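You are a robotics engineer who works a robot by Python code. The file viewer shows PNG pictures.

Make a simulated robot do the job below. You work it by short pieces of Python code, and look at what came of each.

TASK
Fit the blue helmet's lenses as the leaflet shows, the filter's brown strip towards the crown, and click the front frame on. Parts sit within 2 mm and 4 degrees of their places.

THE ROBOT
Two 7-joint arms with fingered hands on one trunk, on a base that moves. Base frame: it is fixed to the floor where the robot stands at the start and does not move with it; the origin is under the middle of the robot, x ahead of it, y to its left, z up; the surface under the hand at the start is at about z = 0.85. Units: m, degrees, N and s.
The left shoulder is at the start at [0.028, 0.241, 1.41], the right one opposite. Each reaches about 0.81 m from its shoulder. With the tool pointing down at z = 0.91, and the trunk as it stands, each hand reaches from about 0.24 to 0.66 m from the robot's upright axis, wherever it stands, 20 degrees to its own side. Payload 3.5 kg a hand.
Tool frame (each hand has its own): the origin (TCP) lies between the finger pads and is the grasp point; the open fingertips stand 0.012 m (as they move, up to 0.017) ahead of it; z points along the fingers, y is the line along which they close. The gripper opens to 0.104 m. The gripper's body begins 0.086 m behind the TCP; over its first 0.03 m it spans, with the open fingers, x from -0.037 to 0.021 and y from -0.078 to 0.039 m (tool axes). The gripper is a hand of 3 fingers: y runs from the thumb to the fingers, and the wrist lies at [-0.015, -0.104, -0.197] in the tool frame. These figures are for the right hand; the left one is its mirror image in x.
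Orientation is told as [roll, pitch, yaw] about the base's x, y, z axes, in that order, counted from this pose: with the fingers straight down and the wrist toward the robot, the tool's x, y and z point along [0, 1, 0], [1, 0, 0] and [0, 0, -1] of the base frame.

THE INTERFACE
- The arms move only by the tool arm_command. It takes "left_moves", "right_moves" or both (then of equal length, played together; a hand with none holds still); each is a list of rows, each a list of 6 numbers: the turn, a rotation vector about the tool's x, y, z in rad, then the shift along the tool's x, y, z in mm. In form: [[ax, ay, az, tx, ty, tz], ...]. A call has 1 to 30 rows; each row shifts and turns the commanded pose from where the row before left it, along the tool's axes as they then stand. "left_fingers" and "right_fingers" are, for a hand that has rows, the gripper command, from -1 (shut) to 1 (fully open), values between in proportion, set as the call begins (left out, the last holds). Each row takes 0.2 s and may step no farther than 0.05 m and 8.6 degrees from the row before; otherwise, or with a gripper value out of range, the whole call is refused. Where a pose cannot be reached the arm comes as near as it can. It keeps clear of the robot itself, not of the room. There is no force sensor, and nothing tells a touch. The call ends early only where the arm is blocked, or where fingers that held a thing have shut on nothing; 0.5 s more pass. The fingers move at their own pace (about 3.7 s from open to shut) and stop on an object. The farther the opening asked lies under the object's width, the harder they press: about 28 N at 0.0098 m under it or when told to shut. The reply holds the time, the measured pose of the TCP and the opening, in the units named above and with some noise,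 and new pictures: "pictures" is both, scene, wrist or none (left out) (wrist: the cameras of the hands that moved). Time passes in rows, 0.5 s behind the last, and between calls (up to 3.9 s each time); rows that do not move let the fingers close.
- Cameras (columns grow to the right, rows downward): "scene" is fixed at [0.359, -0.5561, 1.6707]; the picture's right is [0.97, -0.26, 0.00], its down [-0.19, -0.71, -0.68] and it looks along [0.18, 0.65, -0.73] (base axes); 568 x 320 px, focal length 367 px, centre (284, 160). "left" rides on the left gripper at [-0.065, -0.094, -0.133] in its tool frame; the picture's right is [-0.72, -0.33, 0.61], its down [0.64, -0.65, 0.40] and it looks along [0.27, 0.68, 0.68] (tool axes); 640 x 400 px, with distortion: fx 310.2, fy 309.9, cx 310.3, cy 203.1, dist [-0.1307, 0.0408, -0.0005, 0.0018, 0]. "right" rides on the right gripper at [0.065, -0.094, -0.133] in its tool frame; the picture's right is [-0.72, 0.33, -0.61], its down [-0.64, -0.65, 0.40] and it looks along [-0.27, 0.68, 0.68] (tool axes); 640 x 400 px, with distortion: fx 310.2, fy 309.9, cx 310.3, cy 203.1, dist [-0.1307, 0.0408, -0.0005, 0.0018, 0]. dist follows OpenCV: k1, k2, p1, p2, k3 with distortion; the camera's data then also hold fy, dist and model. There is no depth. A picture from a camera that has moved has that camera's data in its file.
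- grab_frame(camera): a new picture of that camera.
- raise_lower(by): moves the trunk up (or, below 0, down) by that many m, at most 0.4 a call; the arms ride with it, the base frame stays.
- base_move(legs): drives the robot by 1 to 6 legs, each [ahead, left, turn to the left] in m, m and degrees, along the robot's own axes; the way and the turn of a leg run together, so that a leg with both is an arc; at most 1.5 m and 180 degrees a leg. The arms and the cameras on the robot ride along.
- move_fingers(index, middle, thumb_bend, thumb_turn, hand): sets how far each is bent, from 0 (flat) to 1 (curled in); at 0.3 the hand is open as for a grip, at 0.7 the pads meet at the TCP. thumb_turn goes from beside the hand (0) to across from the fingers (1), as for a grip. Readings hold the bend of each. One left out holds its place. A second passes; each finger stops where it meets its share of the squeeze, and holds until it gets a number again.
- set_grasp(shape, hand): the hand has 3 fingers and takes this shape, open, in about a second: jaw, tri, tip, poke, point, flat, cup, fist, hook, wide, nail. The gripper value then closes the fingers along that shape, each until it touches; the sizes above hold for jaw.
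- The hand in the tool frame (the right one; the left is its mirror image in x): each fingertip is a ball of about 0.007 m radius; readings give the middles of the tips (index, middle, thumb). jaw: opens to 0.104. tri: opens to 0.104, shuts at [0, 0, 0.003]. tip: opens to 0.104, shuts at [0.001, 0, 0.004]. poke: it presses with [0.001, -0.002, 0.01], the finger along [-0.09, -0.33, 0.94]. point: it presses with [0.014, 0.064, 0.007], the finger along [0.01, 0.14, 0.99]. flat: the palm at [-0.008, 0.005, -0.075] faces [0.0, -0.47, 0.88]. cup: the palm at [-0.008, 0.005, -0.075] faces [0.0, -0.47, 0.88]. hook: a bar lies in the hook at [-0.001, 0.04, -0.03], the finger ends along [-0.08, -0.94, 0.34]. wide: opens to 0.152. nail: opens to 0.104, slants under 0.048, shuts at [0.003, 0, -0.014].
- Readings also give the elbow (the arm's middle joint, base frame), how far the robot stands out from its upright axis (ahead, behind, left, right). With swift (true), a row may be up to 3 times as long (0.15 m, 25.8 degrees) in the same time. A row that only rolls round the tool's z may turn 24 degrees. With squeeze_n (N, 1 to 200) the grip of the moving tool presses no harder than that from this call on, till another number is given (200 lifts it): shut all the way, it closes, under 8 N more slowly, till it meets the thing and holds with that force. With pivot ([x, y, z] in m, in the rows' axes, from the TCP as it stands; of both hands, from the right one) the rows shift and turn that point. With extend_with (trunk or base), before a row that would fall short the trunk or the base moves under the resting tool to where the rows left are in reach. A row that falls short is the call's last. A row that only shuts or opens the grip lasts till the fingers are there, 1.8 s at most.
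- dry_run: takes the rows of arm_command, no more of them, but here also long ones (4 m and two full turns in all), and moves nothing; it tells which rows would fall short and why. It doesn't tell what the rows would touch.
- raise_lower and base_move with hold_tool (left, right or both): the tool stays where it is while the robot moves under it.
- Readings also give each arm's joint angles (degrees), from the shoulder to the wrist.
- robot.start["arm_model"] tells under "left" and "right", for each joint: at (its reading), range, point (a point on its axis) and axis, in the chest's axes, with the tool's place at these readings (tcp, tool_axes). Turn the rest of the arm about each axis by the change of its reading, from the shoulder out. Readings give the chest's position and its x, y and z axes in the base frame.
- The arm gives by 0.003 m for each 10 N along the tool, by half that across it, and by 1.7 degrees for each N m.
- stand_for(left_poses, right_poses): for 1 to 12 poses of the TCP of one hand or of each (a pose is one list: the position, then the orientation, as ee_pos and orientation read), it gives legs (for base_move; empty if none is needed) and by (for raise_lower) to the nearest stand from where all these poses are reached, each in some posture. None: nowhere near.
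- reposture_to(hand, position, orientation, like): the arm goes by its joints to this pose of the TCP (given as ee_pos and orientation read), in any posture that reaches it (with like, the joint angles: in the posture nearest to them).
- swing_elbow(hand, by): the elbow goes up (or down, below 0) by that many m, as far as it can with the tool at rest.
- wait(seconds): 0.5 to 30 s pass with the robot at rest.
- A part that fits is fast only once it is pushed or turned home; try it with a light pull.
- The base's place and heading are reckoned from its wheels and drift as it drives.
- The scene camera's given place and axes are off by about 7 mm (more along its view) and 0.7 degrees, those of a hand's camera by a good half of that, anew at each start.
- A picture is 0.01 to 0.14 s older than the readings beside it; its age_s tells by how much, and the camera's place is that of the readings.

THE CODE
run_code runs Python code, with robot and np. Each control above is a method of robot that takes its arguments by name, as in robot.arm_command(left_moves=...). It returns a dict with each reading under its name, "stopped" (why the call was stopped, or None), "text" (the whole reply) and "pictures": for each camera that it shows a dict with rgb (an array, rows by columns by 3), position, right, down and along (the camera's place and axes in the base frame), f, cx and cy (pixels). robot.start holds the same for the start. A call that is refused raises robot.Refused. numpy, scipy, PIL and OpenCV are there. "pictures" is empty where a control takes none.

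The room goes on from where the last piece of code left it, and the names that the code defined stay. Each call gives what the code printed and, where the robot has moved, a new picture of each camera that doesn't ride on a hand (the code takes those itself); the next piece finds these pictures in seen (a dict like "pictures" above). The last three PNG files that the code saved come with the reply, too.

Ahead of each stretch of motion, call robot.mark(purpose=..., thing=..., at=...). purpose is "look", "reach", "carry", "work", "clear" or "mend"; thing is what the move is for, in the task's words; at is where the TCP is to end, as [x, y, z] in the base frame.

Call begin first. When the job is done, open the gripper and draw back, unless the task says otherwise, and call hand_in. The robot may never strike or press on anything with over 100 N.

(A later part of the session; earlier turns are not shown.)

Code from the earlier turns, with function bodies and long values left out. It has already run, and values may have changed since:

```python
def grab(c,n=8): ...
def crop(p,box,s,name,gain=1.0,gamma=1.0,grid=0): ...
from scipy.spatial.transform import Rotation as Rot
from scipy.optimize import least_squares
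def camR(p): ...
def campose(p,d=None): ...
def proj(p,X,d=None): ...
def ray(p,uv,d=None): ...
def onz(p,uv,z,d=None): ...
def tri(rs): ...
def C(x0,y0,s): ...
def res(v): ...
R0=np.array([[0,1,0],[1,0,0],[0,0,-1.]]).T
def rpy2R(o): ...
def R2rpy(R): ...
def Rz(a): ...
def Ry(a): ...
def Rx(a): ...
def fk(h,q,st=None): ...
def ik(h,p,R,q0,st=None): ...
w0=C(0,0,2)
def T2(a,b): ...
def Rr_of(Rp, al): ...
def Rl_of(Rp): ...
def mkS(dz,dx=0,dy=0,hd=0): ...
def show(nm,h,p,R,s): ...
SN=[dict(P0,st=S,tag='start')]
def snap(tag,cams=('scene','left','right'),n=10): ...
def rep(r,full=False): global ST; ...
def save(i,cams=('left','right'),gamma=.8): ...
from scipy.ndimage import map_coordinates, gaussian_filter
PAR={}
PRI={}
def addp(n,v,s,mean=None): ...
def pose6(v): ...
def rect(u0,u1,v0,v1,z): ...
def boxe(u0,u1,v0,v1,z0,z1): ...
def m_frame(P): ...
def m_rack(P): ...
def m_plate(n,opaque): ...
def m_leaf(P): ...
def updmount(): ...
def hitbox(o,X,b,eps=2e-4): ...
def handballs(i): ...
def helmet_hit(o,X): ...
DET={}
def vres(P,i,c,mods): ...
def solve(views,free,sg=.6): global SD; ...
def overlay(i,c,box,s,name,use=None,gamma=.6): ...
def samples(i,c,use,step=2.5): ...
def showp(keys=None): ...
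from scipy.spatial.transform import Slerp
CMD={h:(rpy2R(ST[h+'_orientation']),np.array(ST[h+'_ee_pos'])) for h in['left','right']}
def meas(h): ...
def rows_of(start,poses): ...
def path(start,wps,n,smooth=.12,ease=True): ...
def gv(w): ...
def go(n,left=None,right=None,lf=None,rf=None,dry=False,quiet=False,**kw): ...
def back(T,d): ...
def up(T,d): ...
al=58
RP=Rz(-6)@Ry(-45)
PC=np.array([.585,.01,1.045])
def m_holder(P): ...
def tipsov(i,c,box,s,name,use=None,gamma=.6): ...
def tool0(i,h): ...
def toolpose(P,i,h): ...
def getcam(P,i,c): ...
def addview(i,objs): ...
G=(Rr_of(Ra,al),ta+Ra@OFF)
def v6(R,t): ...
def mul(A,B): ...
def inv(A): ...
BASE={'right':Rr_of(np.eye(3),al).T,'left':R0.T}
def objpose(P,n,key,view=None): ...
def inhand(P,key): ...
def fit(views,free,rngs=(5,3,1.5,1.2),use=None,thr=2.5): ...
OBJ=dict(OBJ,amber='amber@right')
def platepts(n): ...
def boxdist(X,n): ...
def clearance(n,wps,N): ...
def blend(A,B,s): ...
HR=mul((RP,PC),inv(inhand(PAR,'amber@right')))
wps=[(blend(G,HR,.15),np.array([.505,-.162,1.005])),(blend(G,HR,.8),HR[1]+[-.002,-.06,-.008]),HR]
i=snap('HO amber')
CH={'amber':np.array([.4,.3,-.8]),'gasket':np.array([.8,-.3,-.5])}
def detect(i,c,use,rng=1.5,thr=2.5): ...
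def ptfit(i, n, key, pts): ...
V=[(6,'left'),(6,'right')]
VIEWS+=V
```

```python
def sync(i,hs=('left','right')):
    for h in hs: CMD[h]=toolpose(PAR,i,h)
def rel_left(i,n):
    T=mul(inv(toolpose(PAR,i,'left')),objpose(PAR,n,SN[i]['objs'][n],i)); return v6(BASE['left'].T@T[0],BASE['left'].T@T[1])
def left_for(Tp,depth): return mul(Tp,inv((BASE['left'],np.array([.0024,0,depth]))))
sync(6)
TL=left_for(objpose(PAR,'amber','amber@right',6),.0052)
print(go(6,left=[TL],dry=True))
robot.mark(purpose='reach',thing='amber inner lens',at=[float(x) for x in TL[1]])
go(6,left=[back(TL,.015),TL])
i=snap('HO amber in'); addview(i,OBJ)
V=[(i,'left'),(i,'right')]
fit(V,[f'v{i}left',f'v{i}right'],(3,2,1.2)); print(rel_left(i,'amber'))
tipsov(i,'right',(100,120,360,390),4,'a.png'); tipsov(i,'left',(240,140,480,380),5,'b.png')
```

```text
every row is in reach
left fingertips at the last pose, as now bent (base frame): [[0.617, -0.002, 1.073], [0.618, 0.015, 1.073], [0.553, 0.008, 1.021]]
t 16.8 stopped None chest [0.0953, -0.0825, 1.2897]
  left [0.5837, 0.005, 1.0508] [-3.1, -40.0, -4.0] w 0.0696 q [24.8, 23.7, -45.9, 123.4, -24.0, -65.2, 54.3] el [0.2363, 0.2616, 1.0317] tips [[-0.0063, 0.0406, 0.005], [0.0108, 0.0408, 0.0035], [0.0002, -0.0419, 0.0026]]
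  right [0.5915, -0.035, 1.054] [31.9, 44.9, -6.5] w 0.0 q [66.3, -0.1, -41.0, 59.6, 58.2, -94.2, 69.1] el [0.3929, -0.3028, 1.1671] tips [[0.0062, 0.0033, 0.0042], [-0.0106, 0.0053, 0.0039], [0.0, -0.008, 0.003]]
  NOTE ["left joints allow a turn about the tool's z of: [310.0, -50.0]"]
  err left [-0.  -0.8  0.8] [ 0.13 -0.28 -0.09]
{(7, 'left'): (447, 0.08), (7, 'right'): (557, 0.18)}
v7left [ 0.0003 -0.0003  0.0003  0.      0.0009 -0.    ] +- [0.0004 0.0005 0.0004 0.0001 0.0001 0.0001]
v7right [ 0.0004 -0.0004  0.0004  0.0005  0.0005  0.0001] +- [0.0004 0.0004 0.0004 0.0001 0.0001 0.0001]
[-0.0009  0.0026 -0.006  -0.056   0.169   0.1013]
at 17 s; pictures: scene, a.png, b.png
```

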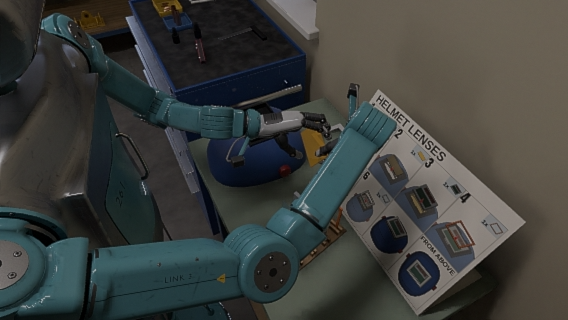

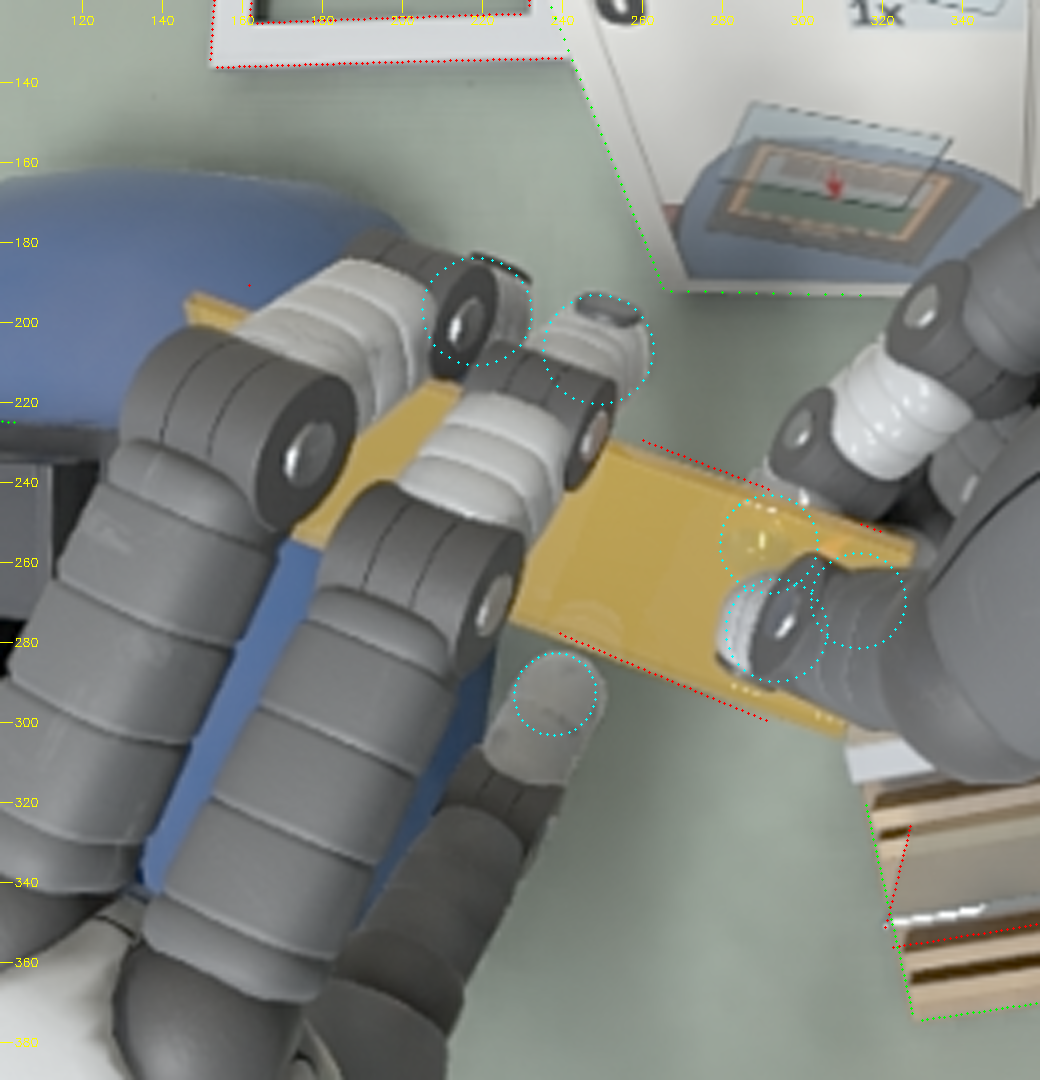

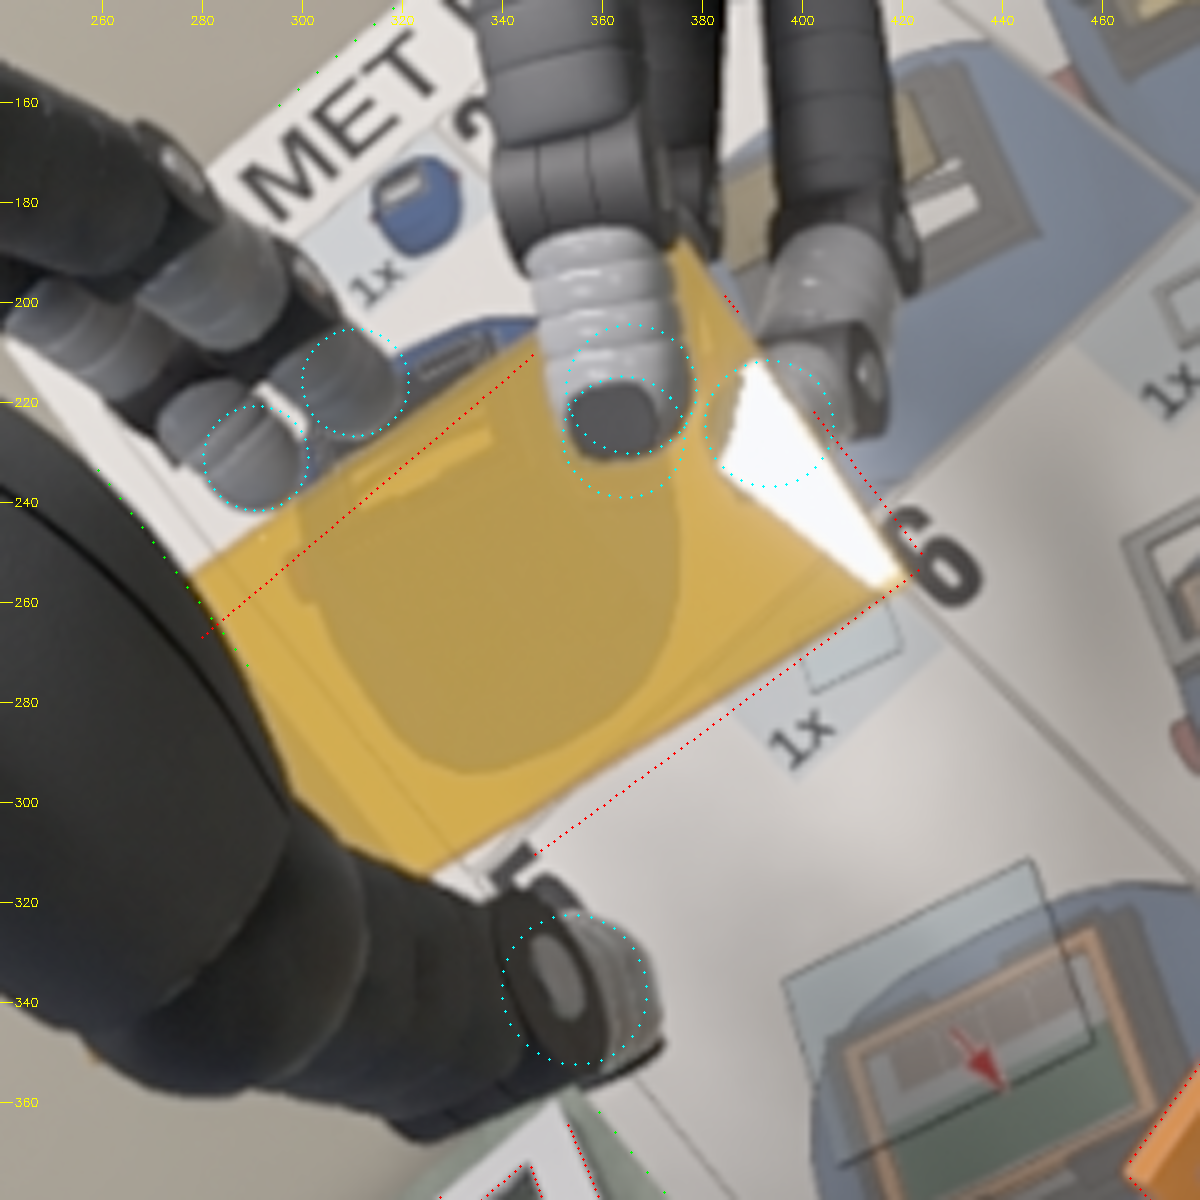

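```python
def newkey(i,n,h,init=None,sd=(.005,5)):
    k=f'{n}@{h}{i}'; addp(k,PAR[OBJ[n]] if init is None else init,[sd[0]]*3+[sd[1]]*3); OBJ[n]=k; SN[i]['objs'][n]=k; return k
k=newkey(7,'amber','right')
ca,cb=C(100,120,4),C(240,140,5)
ptfit(7,'amber',k,[('right',ca(190,298),(1,1)),('right',ca(914,552),(1,-1)),('right',ca(842,735),(-1,-1)),('left',cb(680,238),(1,-1)),('left',cb(908,578),(-1,-1))])
fit(V,[k,'v7left','v7right'],(3,2,1.2)); print(rel_left(7,'amber'))
tipsov(7,'right',(100,120,360,390),4,'a.png'); tipsov(7,'left',(240,140,480,380),5,'b.png')
for j in range(3,8): print(SN[j]['st']['right_bend'],SN[j]['st']['right_fingertips'])
```

```text
[-0.009   0.0419  0.0045  3.5924  3.6498 -1.3739] [ 0.  -0.  -1.1 -0.2 -0.7 -0.3  1.  -0.5  0.4 -0.5  0.3  0.1  0.4  0.5 -0.2 -0.3]
{(7, 'left'): (506, 0.08), (7, 'right'): (575, 0.17)}
amber@right7 [-0.0089  0.0431  0.0041  3.2014  3.1034 -1.3013] +- [0.0002 0.0002 0.0002 0.3453 0.1739 0.2361]
v7left [ 0.0001 -0.0003  0.0004  0.      0.001  -0.    ] +- [0.0004 0.0005 0.0004 0.0001 0.0001 0.0001]
v7right [ 0.0005 -0.0003  0.0005  0.0006  0.0004  0.0002] +- [0.0005 0.0004 0.0004 0.0001 0.0001 0.0001]
[ 0.0023  0.004  -0.0022  4.8625 -1.8789 -3.1085]
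[0.61, 0.62, 0.62, 1.0] [[0.0057, 0.0182, 0.0042], [-0.0117, 0.0176, 0.004], [-0.0005, -0.0184, 0.0032]]
[0.7, 0.7, 0.69, 1.0] [[0.0055, 0.0048, 0.0045], [-0.0117, 0.0059, 0.0043], [-0.0004, -0.008, 0.0035]]
[0.7, 0.7, 0.7, 1.0] [[0.0055, 0.0048, 0.0045], [-0.0117, 0.0059, 0.0043], [0.0006, -0.007, 0.0028]]
[0.7, 0.7, 0.7, 1.0] [[0.0045, 0.0048, 0.0044], [-0.0106, 0.0053, 0.0039], [0.0006, -0.007, 0.0028]]
[0.7, 0.7, 0.7, 1.0] [[0.0062, 0.0033, 0.0042], [-0.0106, 0.0053, 0.0039], [0.0, -0.008, 0.003]]
at 17 s; pictures: a.png, b.png
```

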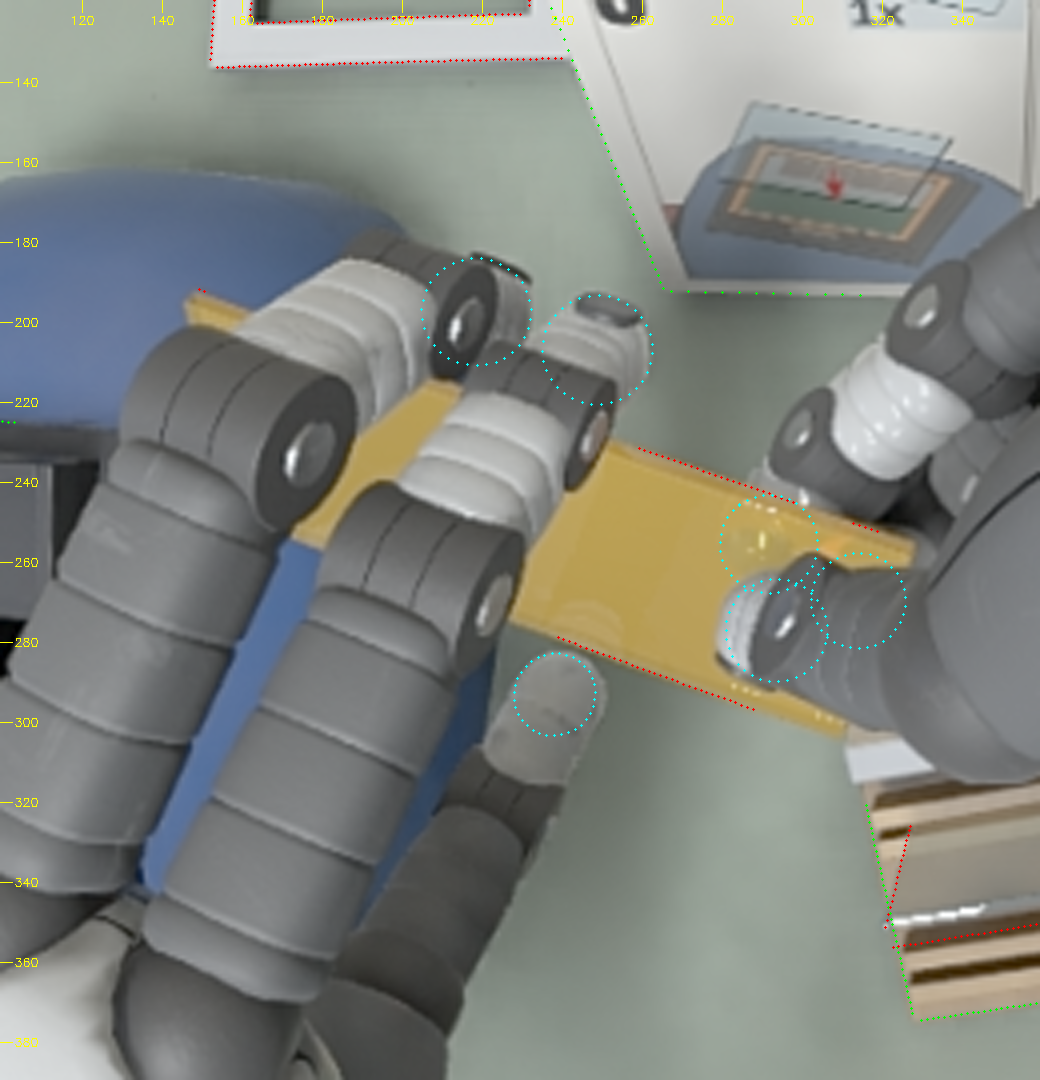

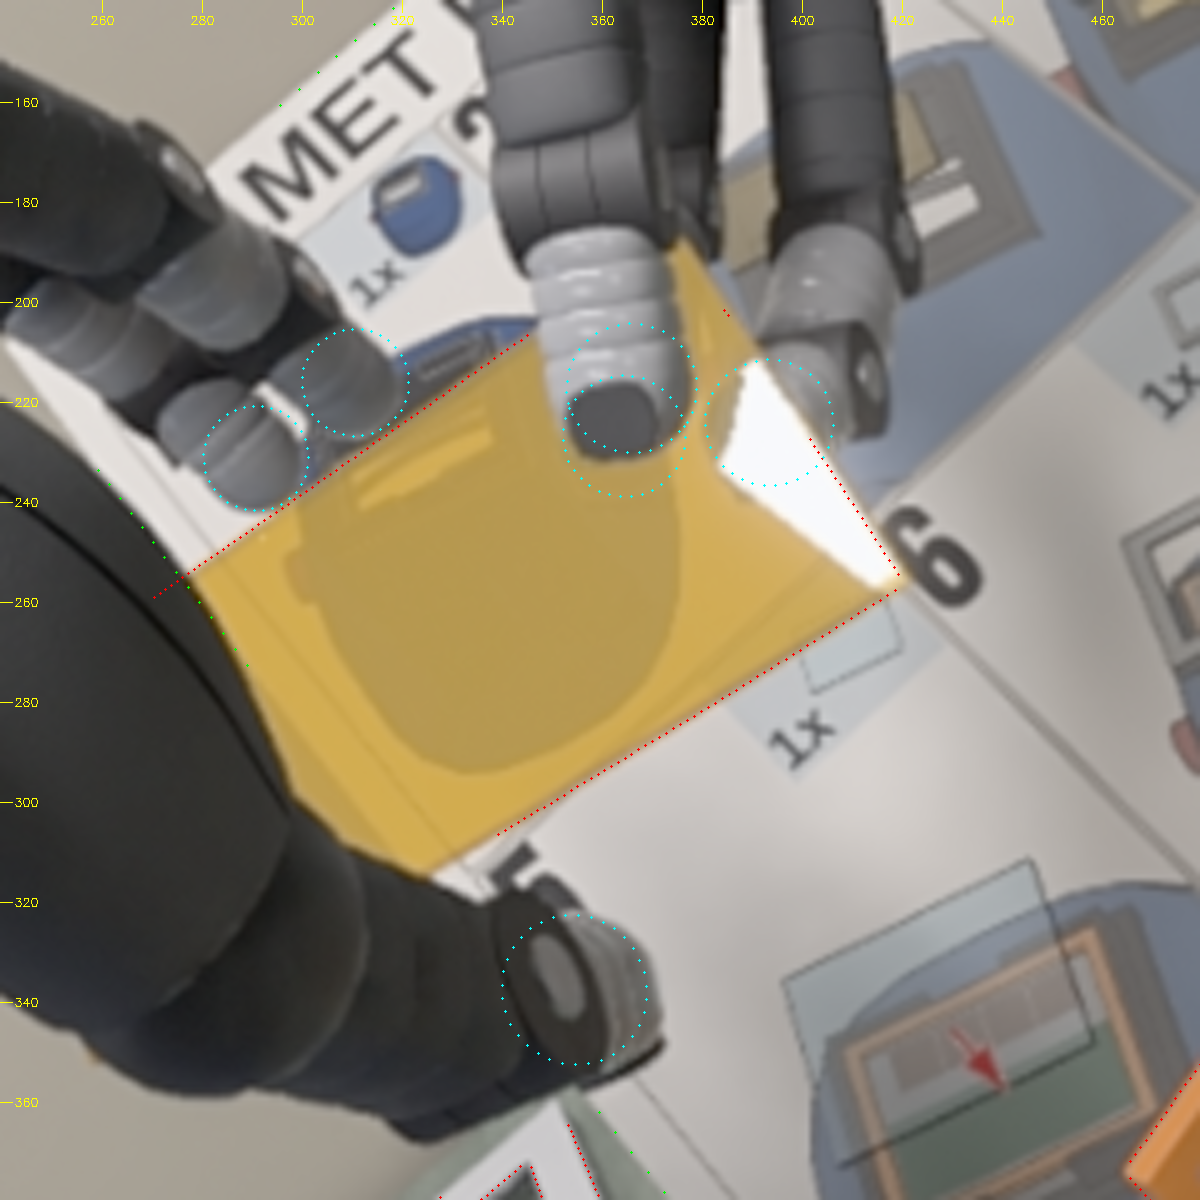

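```python
def track(n,h,tag,cams=('left','right'),rngs=(8,5,3,1.5,1.2),sd=(.005,5)):
    i=snap(tag,cams); addview(i,OBJ); k=newkey(i,n,h,sd=sd); V=[(i,c) for c in cams]; vs=[f'v{i}{c}' for c in cams if c!='scene']
    fit(V,vs,(3,1.5),[m for m in OBJ if m!=n])
    for rng in rngs:
        for v in V: DET[v].pop(n,None); DET[v].update(detect(*v,[n],rng))
        r=solve(V,[k]+vs)
    print(r); showp([k]); print('rel left',rel_left(i,n)); return i
go(2,rf=-1,squeeze_n=7)
i=track('amber','right','eased')
tipsov(i,'right',(100,120,360,390),4,'a.png'); tipsov(i,'left',(240,140,480,380),4,'b.png')
```

```text
t 17.7 stopped None chest [0.0953, -0.0825, 1.2897]
  left [0.5836, 0.005, 1.0505] [-3.1, -40.0, -4.0] w 0.0696 q [24.8, 23.7, -46.0, 123.4, -24.0, -65.2, 54.4] el [0.2328, 0.2624, 1.0322] tips [[-0.0063, 0.0406, 0.005], [0.0108, 0.0408, 0.0035], [0.0002, -0.0419, 0.0026]]
  right [0.5915, -0.035, 1.0539] [31.9, 44.9, -6.5] w 0.0 q [66.3, -0.1, -41.0, 59.6, 58.2, -94.2, 69.1] el [0.3929, -0.3028, 1.1671] tips [[0.0057, 0.0052, 0.0045], [-0.0114, 0.0063, 0.0035], [0.0, -0.008, 0.003]]
  NOTE ["right joints allow a turn about the tool's z of: [30.0, -90.0]"]
  err right [-0.2 -0.7 -0.3] [ 0.04 -0.09 -0.14]
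{(8, 'left'): (429, 0.12), (8, 'right'): (538, 0.13)}
v8left [ 0.0002 -0.0002  0.0002  0.0001  0.001   0.    ] +- [0.0004 0.0005 0.0004 0.0001 0.0001 0.0001]
v8right [ 0.0005 -0.0004  0.0003  0.0005  0.0004  0.0001] +- [0.0005 0.0004 0.0004 0.0001 0.0001 0.0001]
{(8, 'left'): (498, 0.12), (8, 'right'): (583, 0.14)}
amber@right8 [-0.0102  0.0436  0.0035  2.4793  2.5065  0.4671] +- [0.0002 0.0004 0.0001 0.2112 0.1628 0.1741]
rel left [ 0.0011  0.0046 -0.0028  3.982  -2.5225 -1.3438]
at 18 s; pictures: scene, a.png, b.png
```

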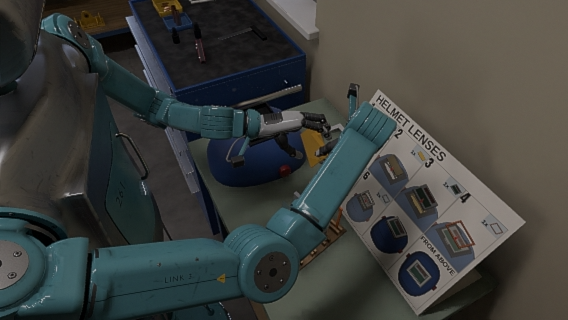

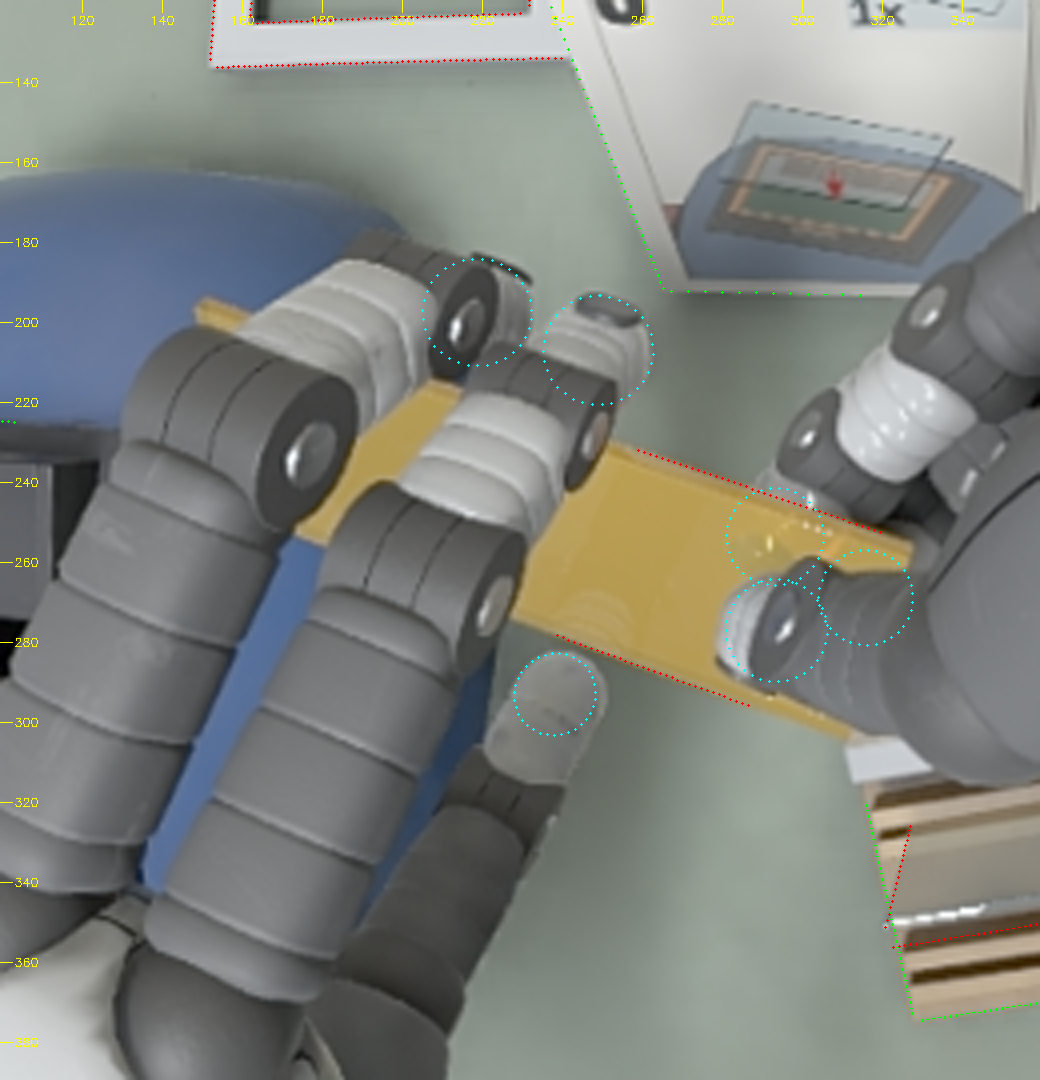

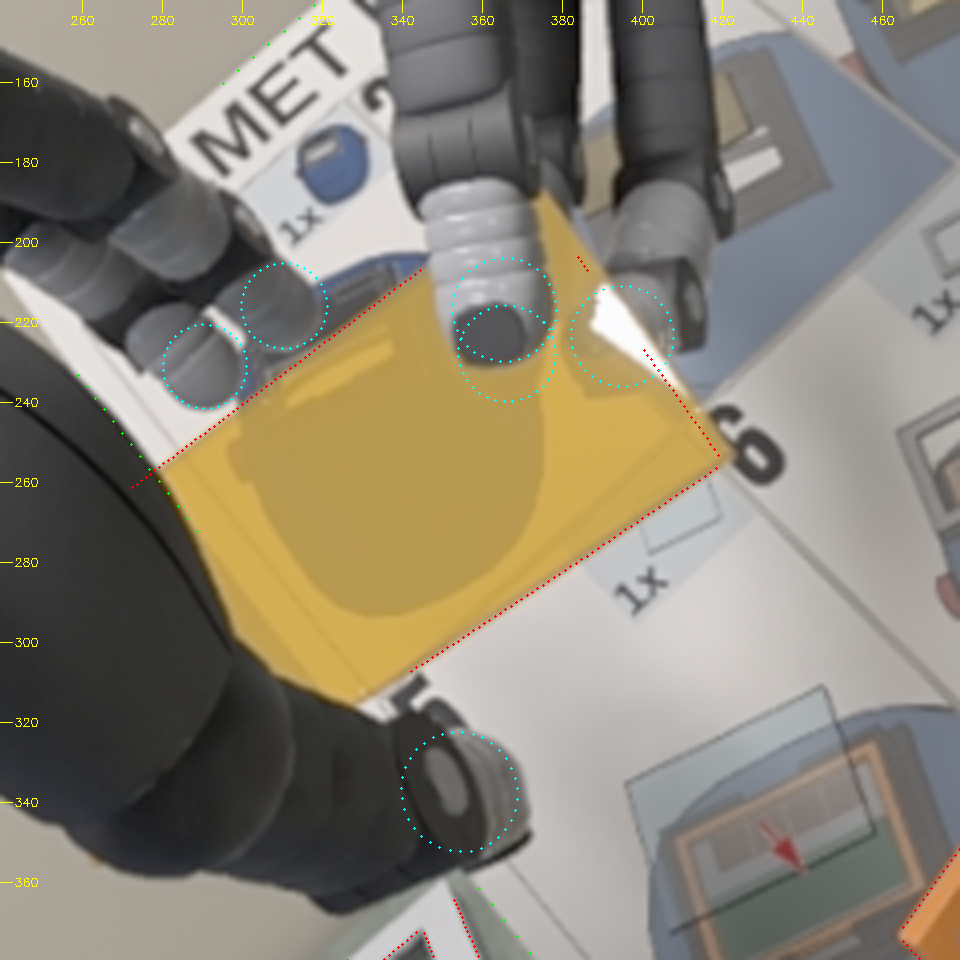

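```python
PAR['amber@right8'][1]=.0425
sync(8,['left'])
TL=left_for(objpose(PAR,'amber','amber@right8',8),.0047)
TL=(blend(CMD['left'],TL,.8),TL[1])
robot.mark(purpose='reach',thing='amber inner lens',at=[float(x) for x in TL[1]])
go(2,left=[TL],lf=gv(.060))
go(1,lf=-1,squeeze_n=8)
i=track('amber','right','left closed')
tipsov(i,'right',(100,120,360,390),4,'a.png'); tipsov(i,'left',(240,140,480,380),4,'b.png')
```

```text
t 18.7 stopped None chest [0.0953, -0.0824, 1.2897]
  left [0.5819, 0.0073, 1.0522] [0.7, -41.9, -5.1] w 0.056 q [24.4, 22.8, -47.2, 123.0, -28.6, -66.0, 53.7] el [0.2345, 0.2567, 1.0262] tips [[-0.006, 0.0361, 0.0044], [0.0108, 0.0364, 0.0041], [-0.0007, -0.034, 0.003]]
  right [0.5915, -0.0349, 1.0539] [31.9, 44.9, -6.5] w 0.0 q [66.3, -0.1, -41.0, 59.6, 58.2, -94.2, 69.1] el [0.3929, -0.3028, 1.1671] tips [[0.0057, 0.0052, 0.0045], [-0.0114, 0.0063, 0.0035], [0.0, -0.008, 0.003]]
  NOTE ["left joints allow a turn about the tool's z of: [310.0, -50.0]"]
  err left [-1.4  0.7 -0.4] [-0.2   0.25  0.02]
t 20.0 stopped None chest [0.0953, -0.0825, 1.2897]
  left [0.582, 0.0072, 1.0524] [0.7, -41.9, -5.1] w 0.0432 q [24.5, 22.8, -47.2, 123.0, -28.6, -66.0, 53.7] el [0.2345, 0.2567, 1.0262] tips [[-0.0068, 0.0287, 0.0043], [0.0112, 0.0285, 0.0039], [-0.0004, -0.0269, 0.0015]]
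  right [0.5913, -0.035, 1.0538] [31.9, 44.9, -6.5] w 0.0 q [66.3, -0.1, -41.0, 59.7, 58.1, -94.2, 69.0] el [0.3929, -0.3028, 1.1671] tips [[0.0057, 0.0052, 0.0045], [-0.0114, 0.0063, 0.0035], [0.0, -0.008, 0.003]]
  NOTE ["left joints allow a turn about the tool's z of: [310.0, -50.0]"]
  err left [-1.3  0.6 -0.2] [-0.2   0.25  0.02]
{(9, 'left'): (418, 0.12), (9, 'right'): (600, 0.15)}
v9left [-0.0003  0.0004 -0.0009  0.0011 -0.0005 -0.0002] +- [0.0005 0.0005 0.0004 0.0001 0.0001 0.0001]
v9right [ 0.0006 -0.0005  0.0002  0.0005  0.0005  0.0001] +- [0.0005 0.0004 0.0004 0.0001 0.0001 0.0001]
{(9, 'left'): (480, 0.12), (9, 'right'): (652, 0.15)}
amber@right9 [-0.0124  0.0413  0.0013  0.3996 -0.5178  2.6221] +- [0.0002 0.0002 0.0001 0.1457 0.1918 0.1644]
rel left [-0.0022  0.0015 -0.0066 -1.1764 -3.6702  1.8515]
at 20 s; pictures: scene, a.png, b.png
```

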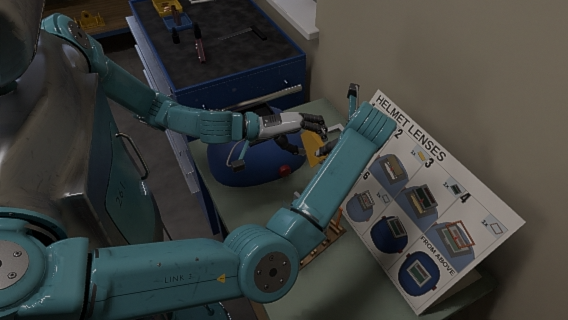

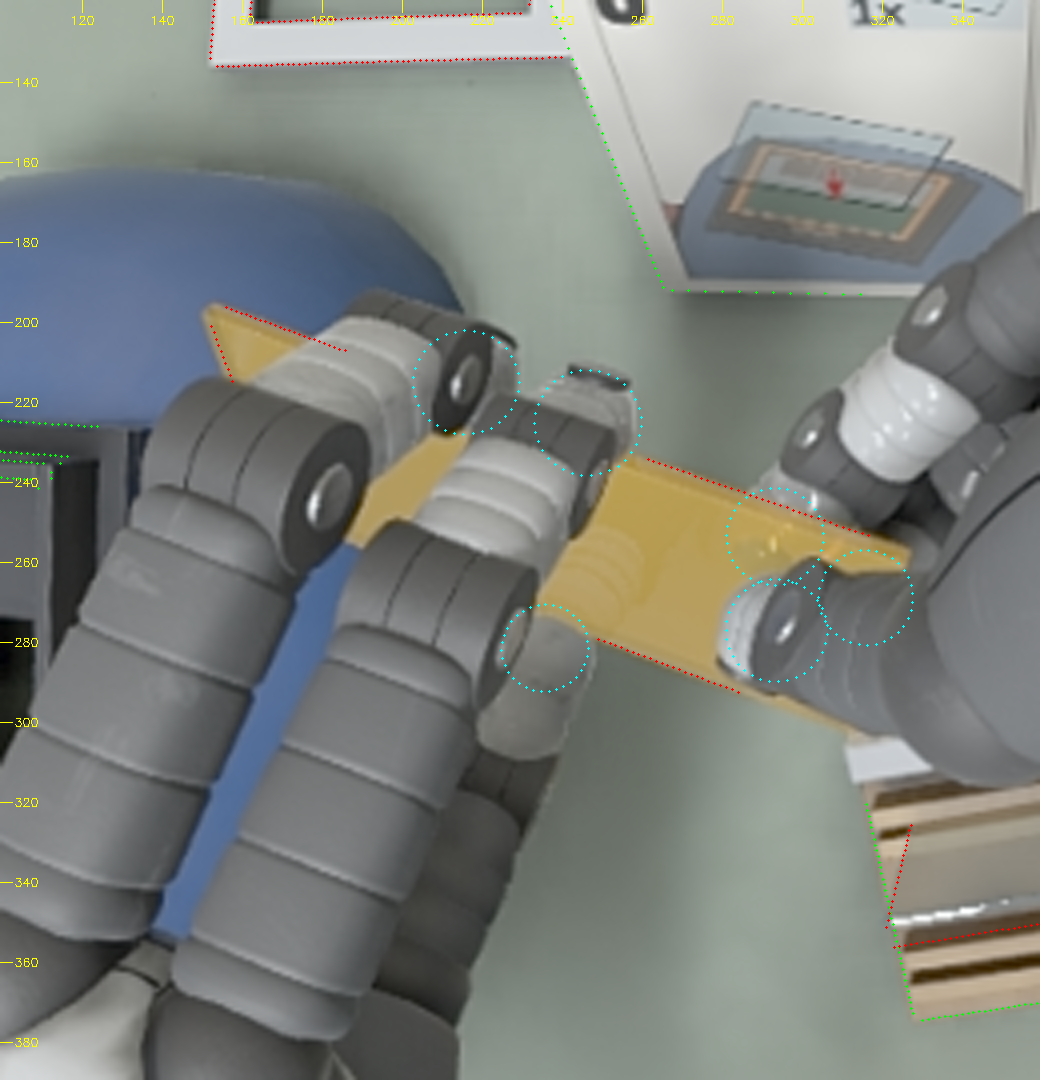

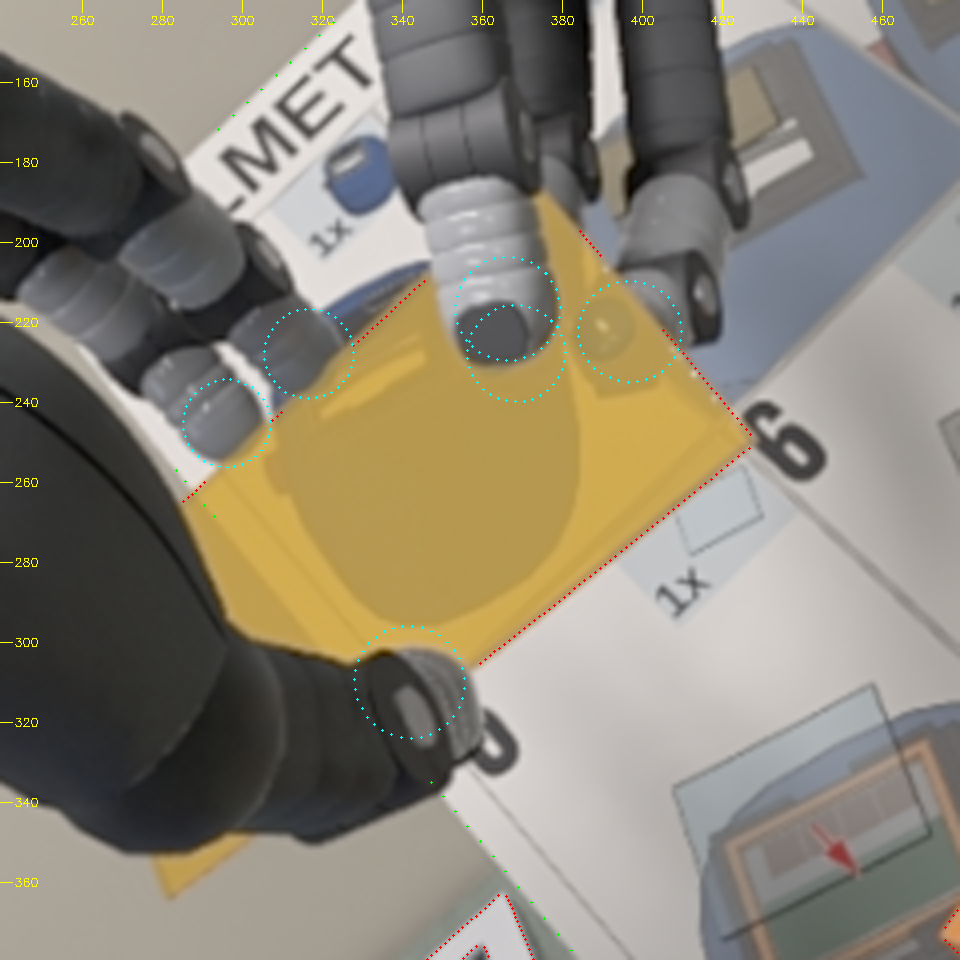

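```python
def left_for(Tp,depth,pitch=0,u=0): return mul(Tp,inv((BASE['left']@Ry(pitch),np.array([.0024,u,depth]))))
sync(9,['left'])
Tp=objpose(PAR,'amber','amber@right9',9)
TL=left_for(Tp,.0035,1.5)
robot.mark(purpose='mend',thing='amber inner lens',at=[float(x) for x in TL[1]])
go(1,lf=gv(.058))
i=track('amber','right','left reopened')
tipsov(i,'right',(100,120,360,390),4,'a.png'); tipsov(i,'left',(240,140,480,380),4,'b.png')
```

```text
t 21.0 stopped None chest [0.0953, -0.0825, 1.2897]
  left [0.5818, 0.007, 1.0521] [0.6, -41.9, -5.1] w 0.0571 q [24.4, 22.8, -47.2, 123.0, -28.6, -66.0, 53.7] el [0.2345, 0.2567, 1.0262] tips [[-0.0059, 0.0361, 0.0036], [0.0107, 0.0357, 0.0044], [-0.0005, -0.0374, 0.0028]]
  right [0.5916, -0.035, 1.0541] [31.9, 44.9, -6.3] w 0.0 q [66.3, -0.1, -40.9, 59.6, 58.2, -94.2, 69.1] el [0.3929, -0.3028, 1.1671] tips [[0.0056, 0.0062, 0.0043], [-0.0114, 0.0063, 0.0035], [0.0017, -0.0075, 0.0035]]
  NOTE ["left joints allow a turn about the tool's z of: [310.0, -50.0]"]
  err left [-1.6  0.5 -0.3] [-0.02  0.06  0.01]
{(10, 'left'): (425, 0.12), (10, 'right'): (587, 0.17)}
v10left [ 0.0003  0.0003 -0.0004  0.0011 -0.0004 -0.0001] +- [0.0004 0.0005 0.0003 0.0001 0.0001 0.0001]
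v10right [ 0.0002 -0.0003 -0.0009  0.0007  0.0005  0.0002] +- [0.0005 0.0004 0.0004 0.0001 0.0001 0.0001]
{(10, 'left'): (511, 0.12), (10, 'right'): (645, 0.17)}
amber@right10 [-0.0116  0.042   0.0005 -1.1742  1.5117  1.9772] +- [0.0001 0.0001 0.0001 0.1197 0.1581 0.1236]
rel left [-0.0004  0.0023 -0.0073 -2.6789 -1.6582  1.1885]
at 21 s; pictures: scene, a.png, b.png
```

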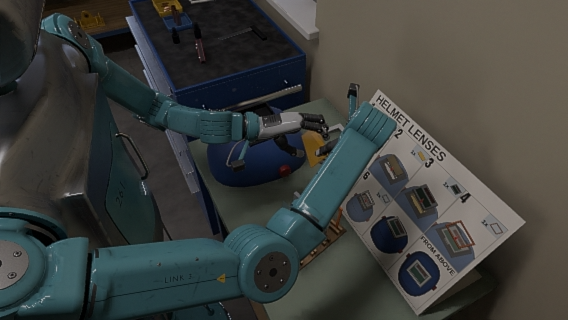

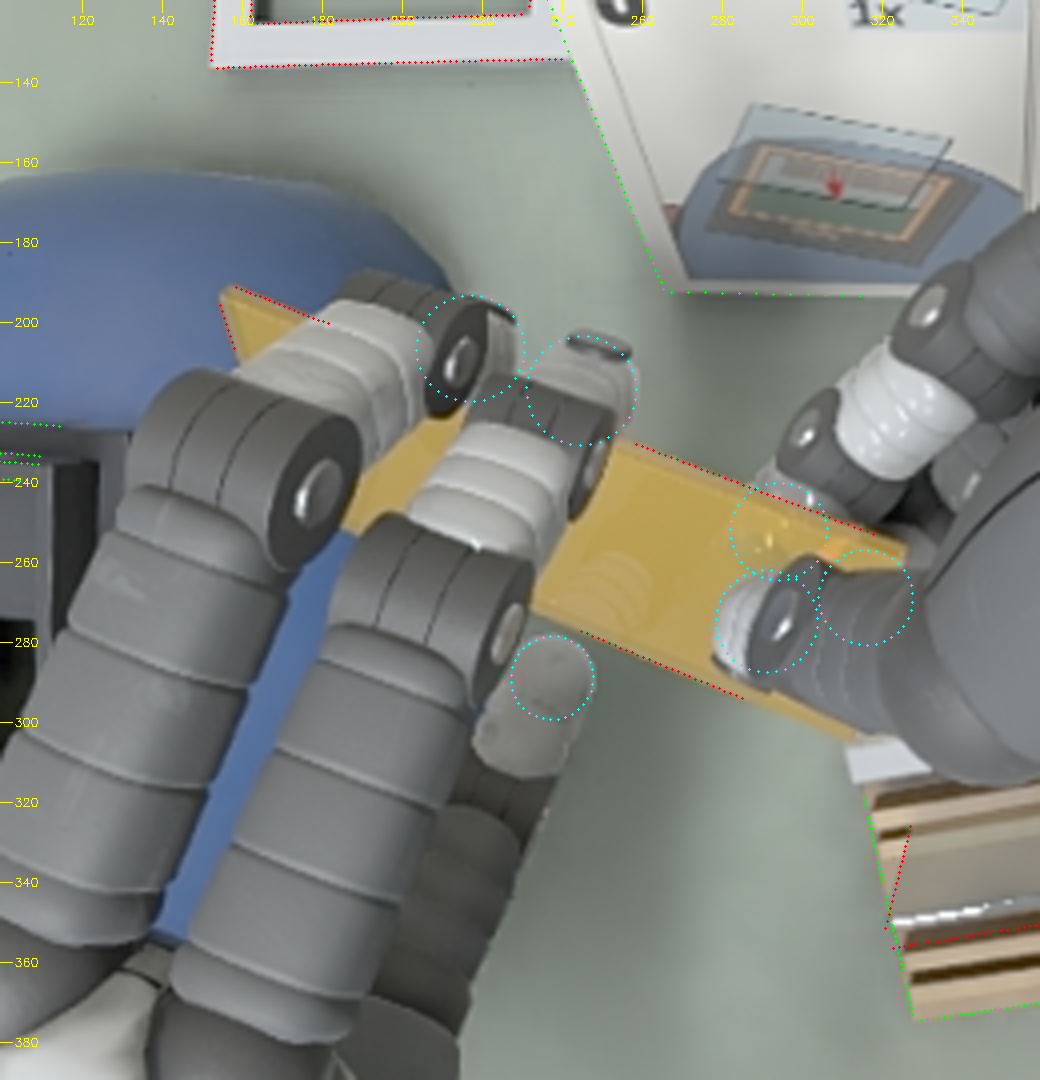

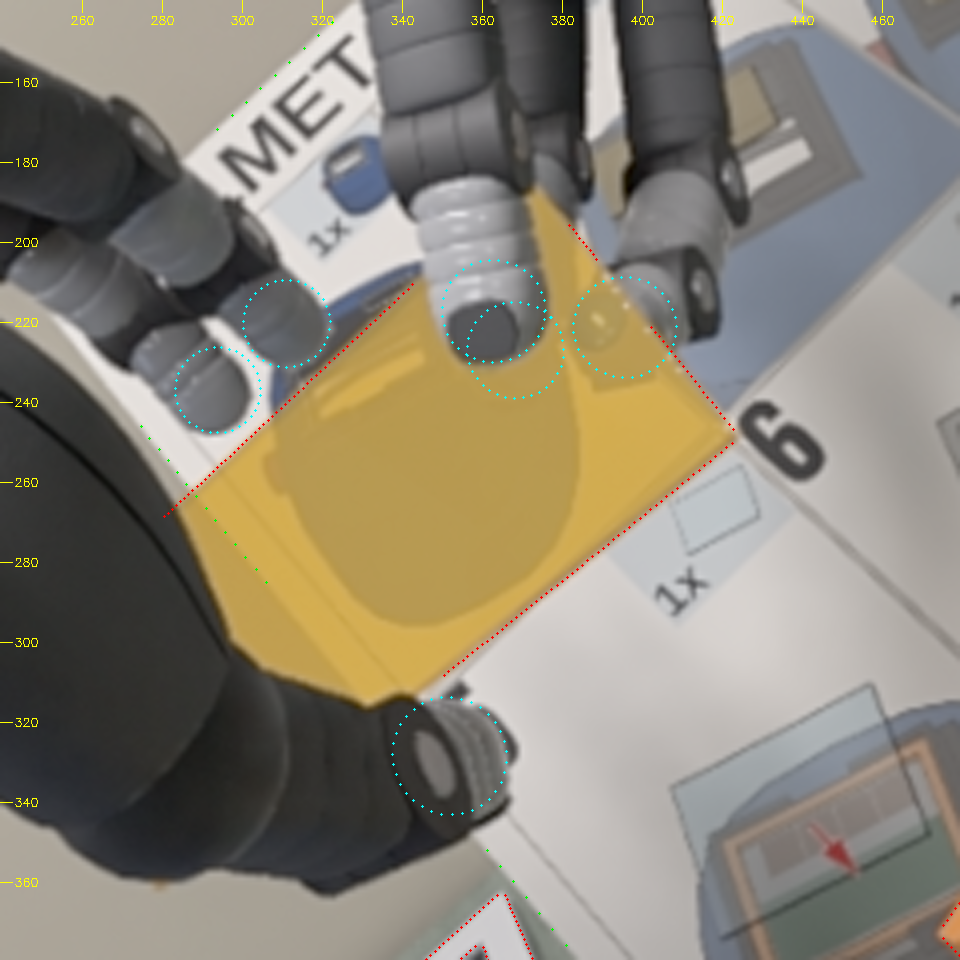

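```python
sync(10,['left'])
TL=left_for(objpose(PAR,'amber',OBJ['amber'],10),.0036,1.5)
TL=(blend(CMD['left'],TL,.8),TL[1])
go(2,left=[TL])
go(1,lf=-1,squeeze_n=7)
i=track('amber','right','left closed 2')
tipsov(i,'right',(100,120,360,390),4,'a.png'); tipsov(i,'left',(240,140,480,380),4,'b.png')
```

```text
t 22.1 stopped None chest [0.0952, -0.0825, 1.2897]
  left [0.5851, 0.007, 1.0485] [-2.3, -44.4, -3.7] w 0.0572 q [22.2, 23.8, -46.5, 122.2, -31.7, -60.9, 57.9] el [0.2223, 0.2611, 1.0222] tips [[-0.0059, 0.0361, 0.0036], [0.0107, 0.0357, 0.0044], [-0.0005, -0.0374, 0.0028]]
  right [0.5914, -0.035, 1.054] [31.9, 44.9, -6.3] w 0.0 q [66.3, -0.1, -41.0, 59.6, 58.2, -94.2, 69.1] el [0.3929, -0.3028, 1.1671] tips [[0.0056, 0.0062, 0.0043], [-0.0114, 0.0063, 0.0035], [0.0017, -0.0075, 0.0035]]
  NOTE ["left joints allow a turn about the tool's z of: [320.0, -50.0]"]
  err left [-0.1  0.7 -0.6] [0.09 0.08 0.18]
t 23.4 stopped None chest [0.0953, -0.0825, 1.2897]
  left [0.5852, 0.0071, 1.0484] [-2.3, -44.4, -3.7] w 0.0466 q [22.2, 23.8, -46.5, 122.2, -31.7, -60.9, 57.8] el [0.2223, 0.2611, 1.0222] tips [[-0.0061, 0.0315, 0.004], [0.0113, 0.0313, 0.0043], [-0.0002, -0.0311, 0.0033]]
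  right [0.5914, -0.035, 1.0539] [31.9, 44.9, -6.4] w 0.0 q [66.3, -0.1, -41.0, 59.6, 58.2, -94.2, 69.1] el [0.3929, -0.3028, 1.1671] tips [[0.0056, 0.0062, 0.0043], [-0.0114, 0.0063, 0.0035], [0.0017, -0.0075, 0.0035]]
  NOTE ["left joints allow a turn about the tool's z of: [320.0, -50.0]"]
  err left [-0.   0.8 -0.7] [0.09 0.08 0.18]
{(11, 'left'): (388, 0.12), (11, 'right'): (591, 0.15)}
v11left [-0.0002 -0.0002 -0.001  -0.0002  0.0006  0.0001] +- [0.0005 0.0005 0.0004 0.0001 0.0001 0.0001]
v11right [ 0.0002 -0.0002 -0.0003  0.0006  0.0005  0.0001] +- [0.0005 0.0004 0.0004 0.0001 0.0001 0.0001]
{(11, 'left'): (459, 0.12), (11, 'right'): (645, 0.14)}
amber@right11 [-0.0124  0.0416  0.0006 -1.2999  1.6     3.2448] +- [0.0001 0.0001 0.0001 0.1203 0.1605 0.1337]
rel left [-0.0008  0.0009 -0.004  -0.7604  0.9993  1.4771]
at 23 s; pictures: scene, a.png, b.png
```

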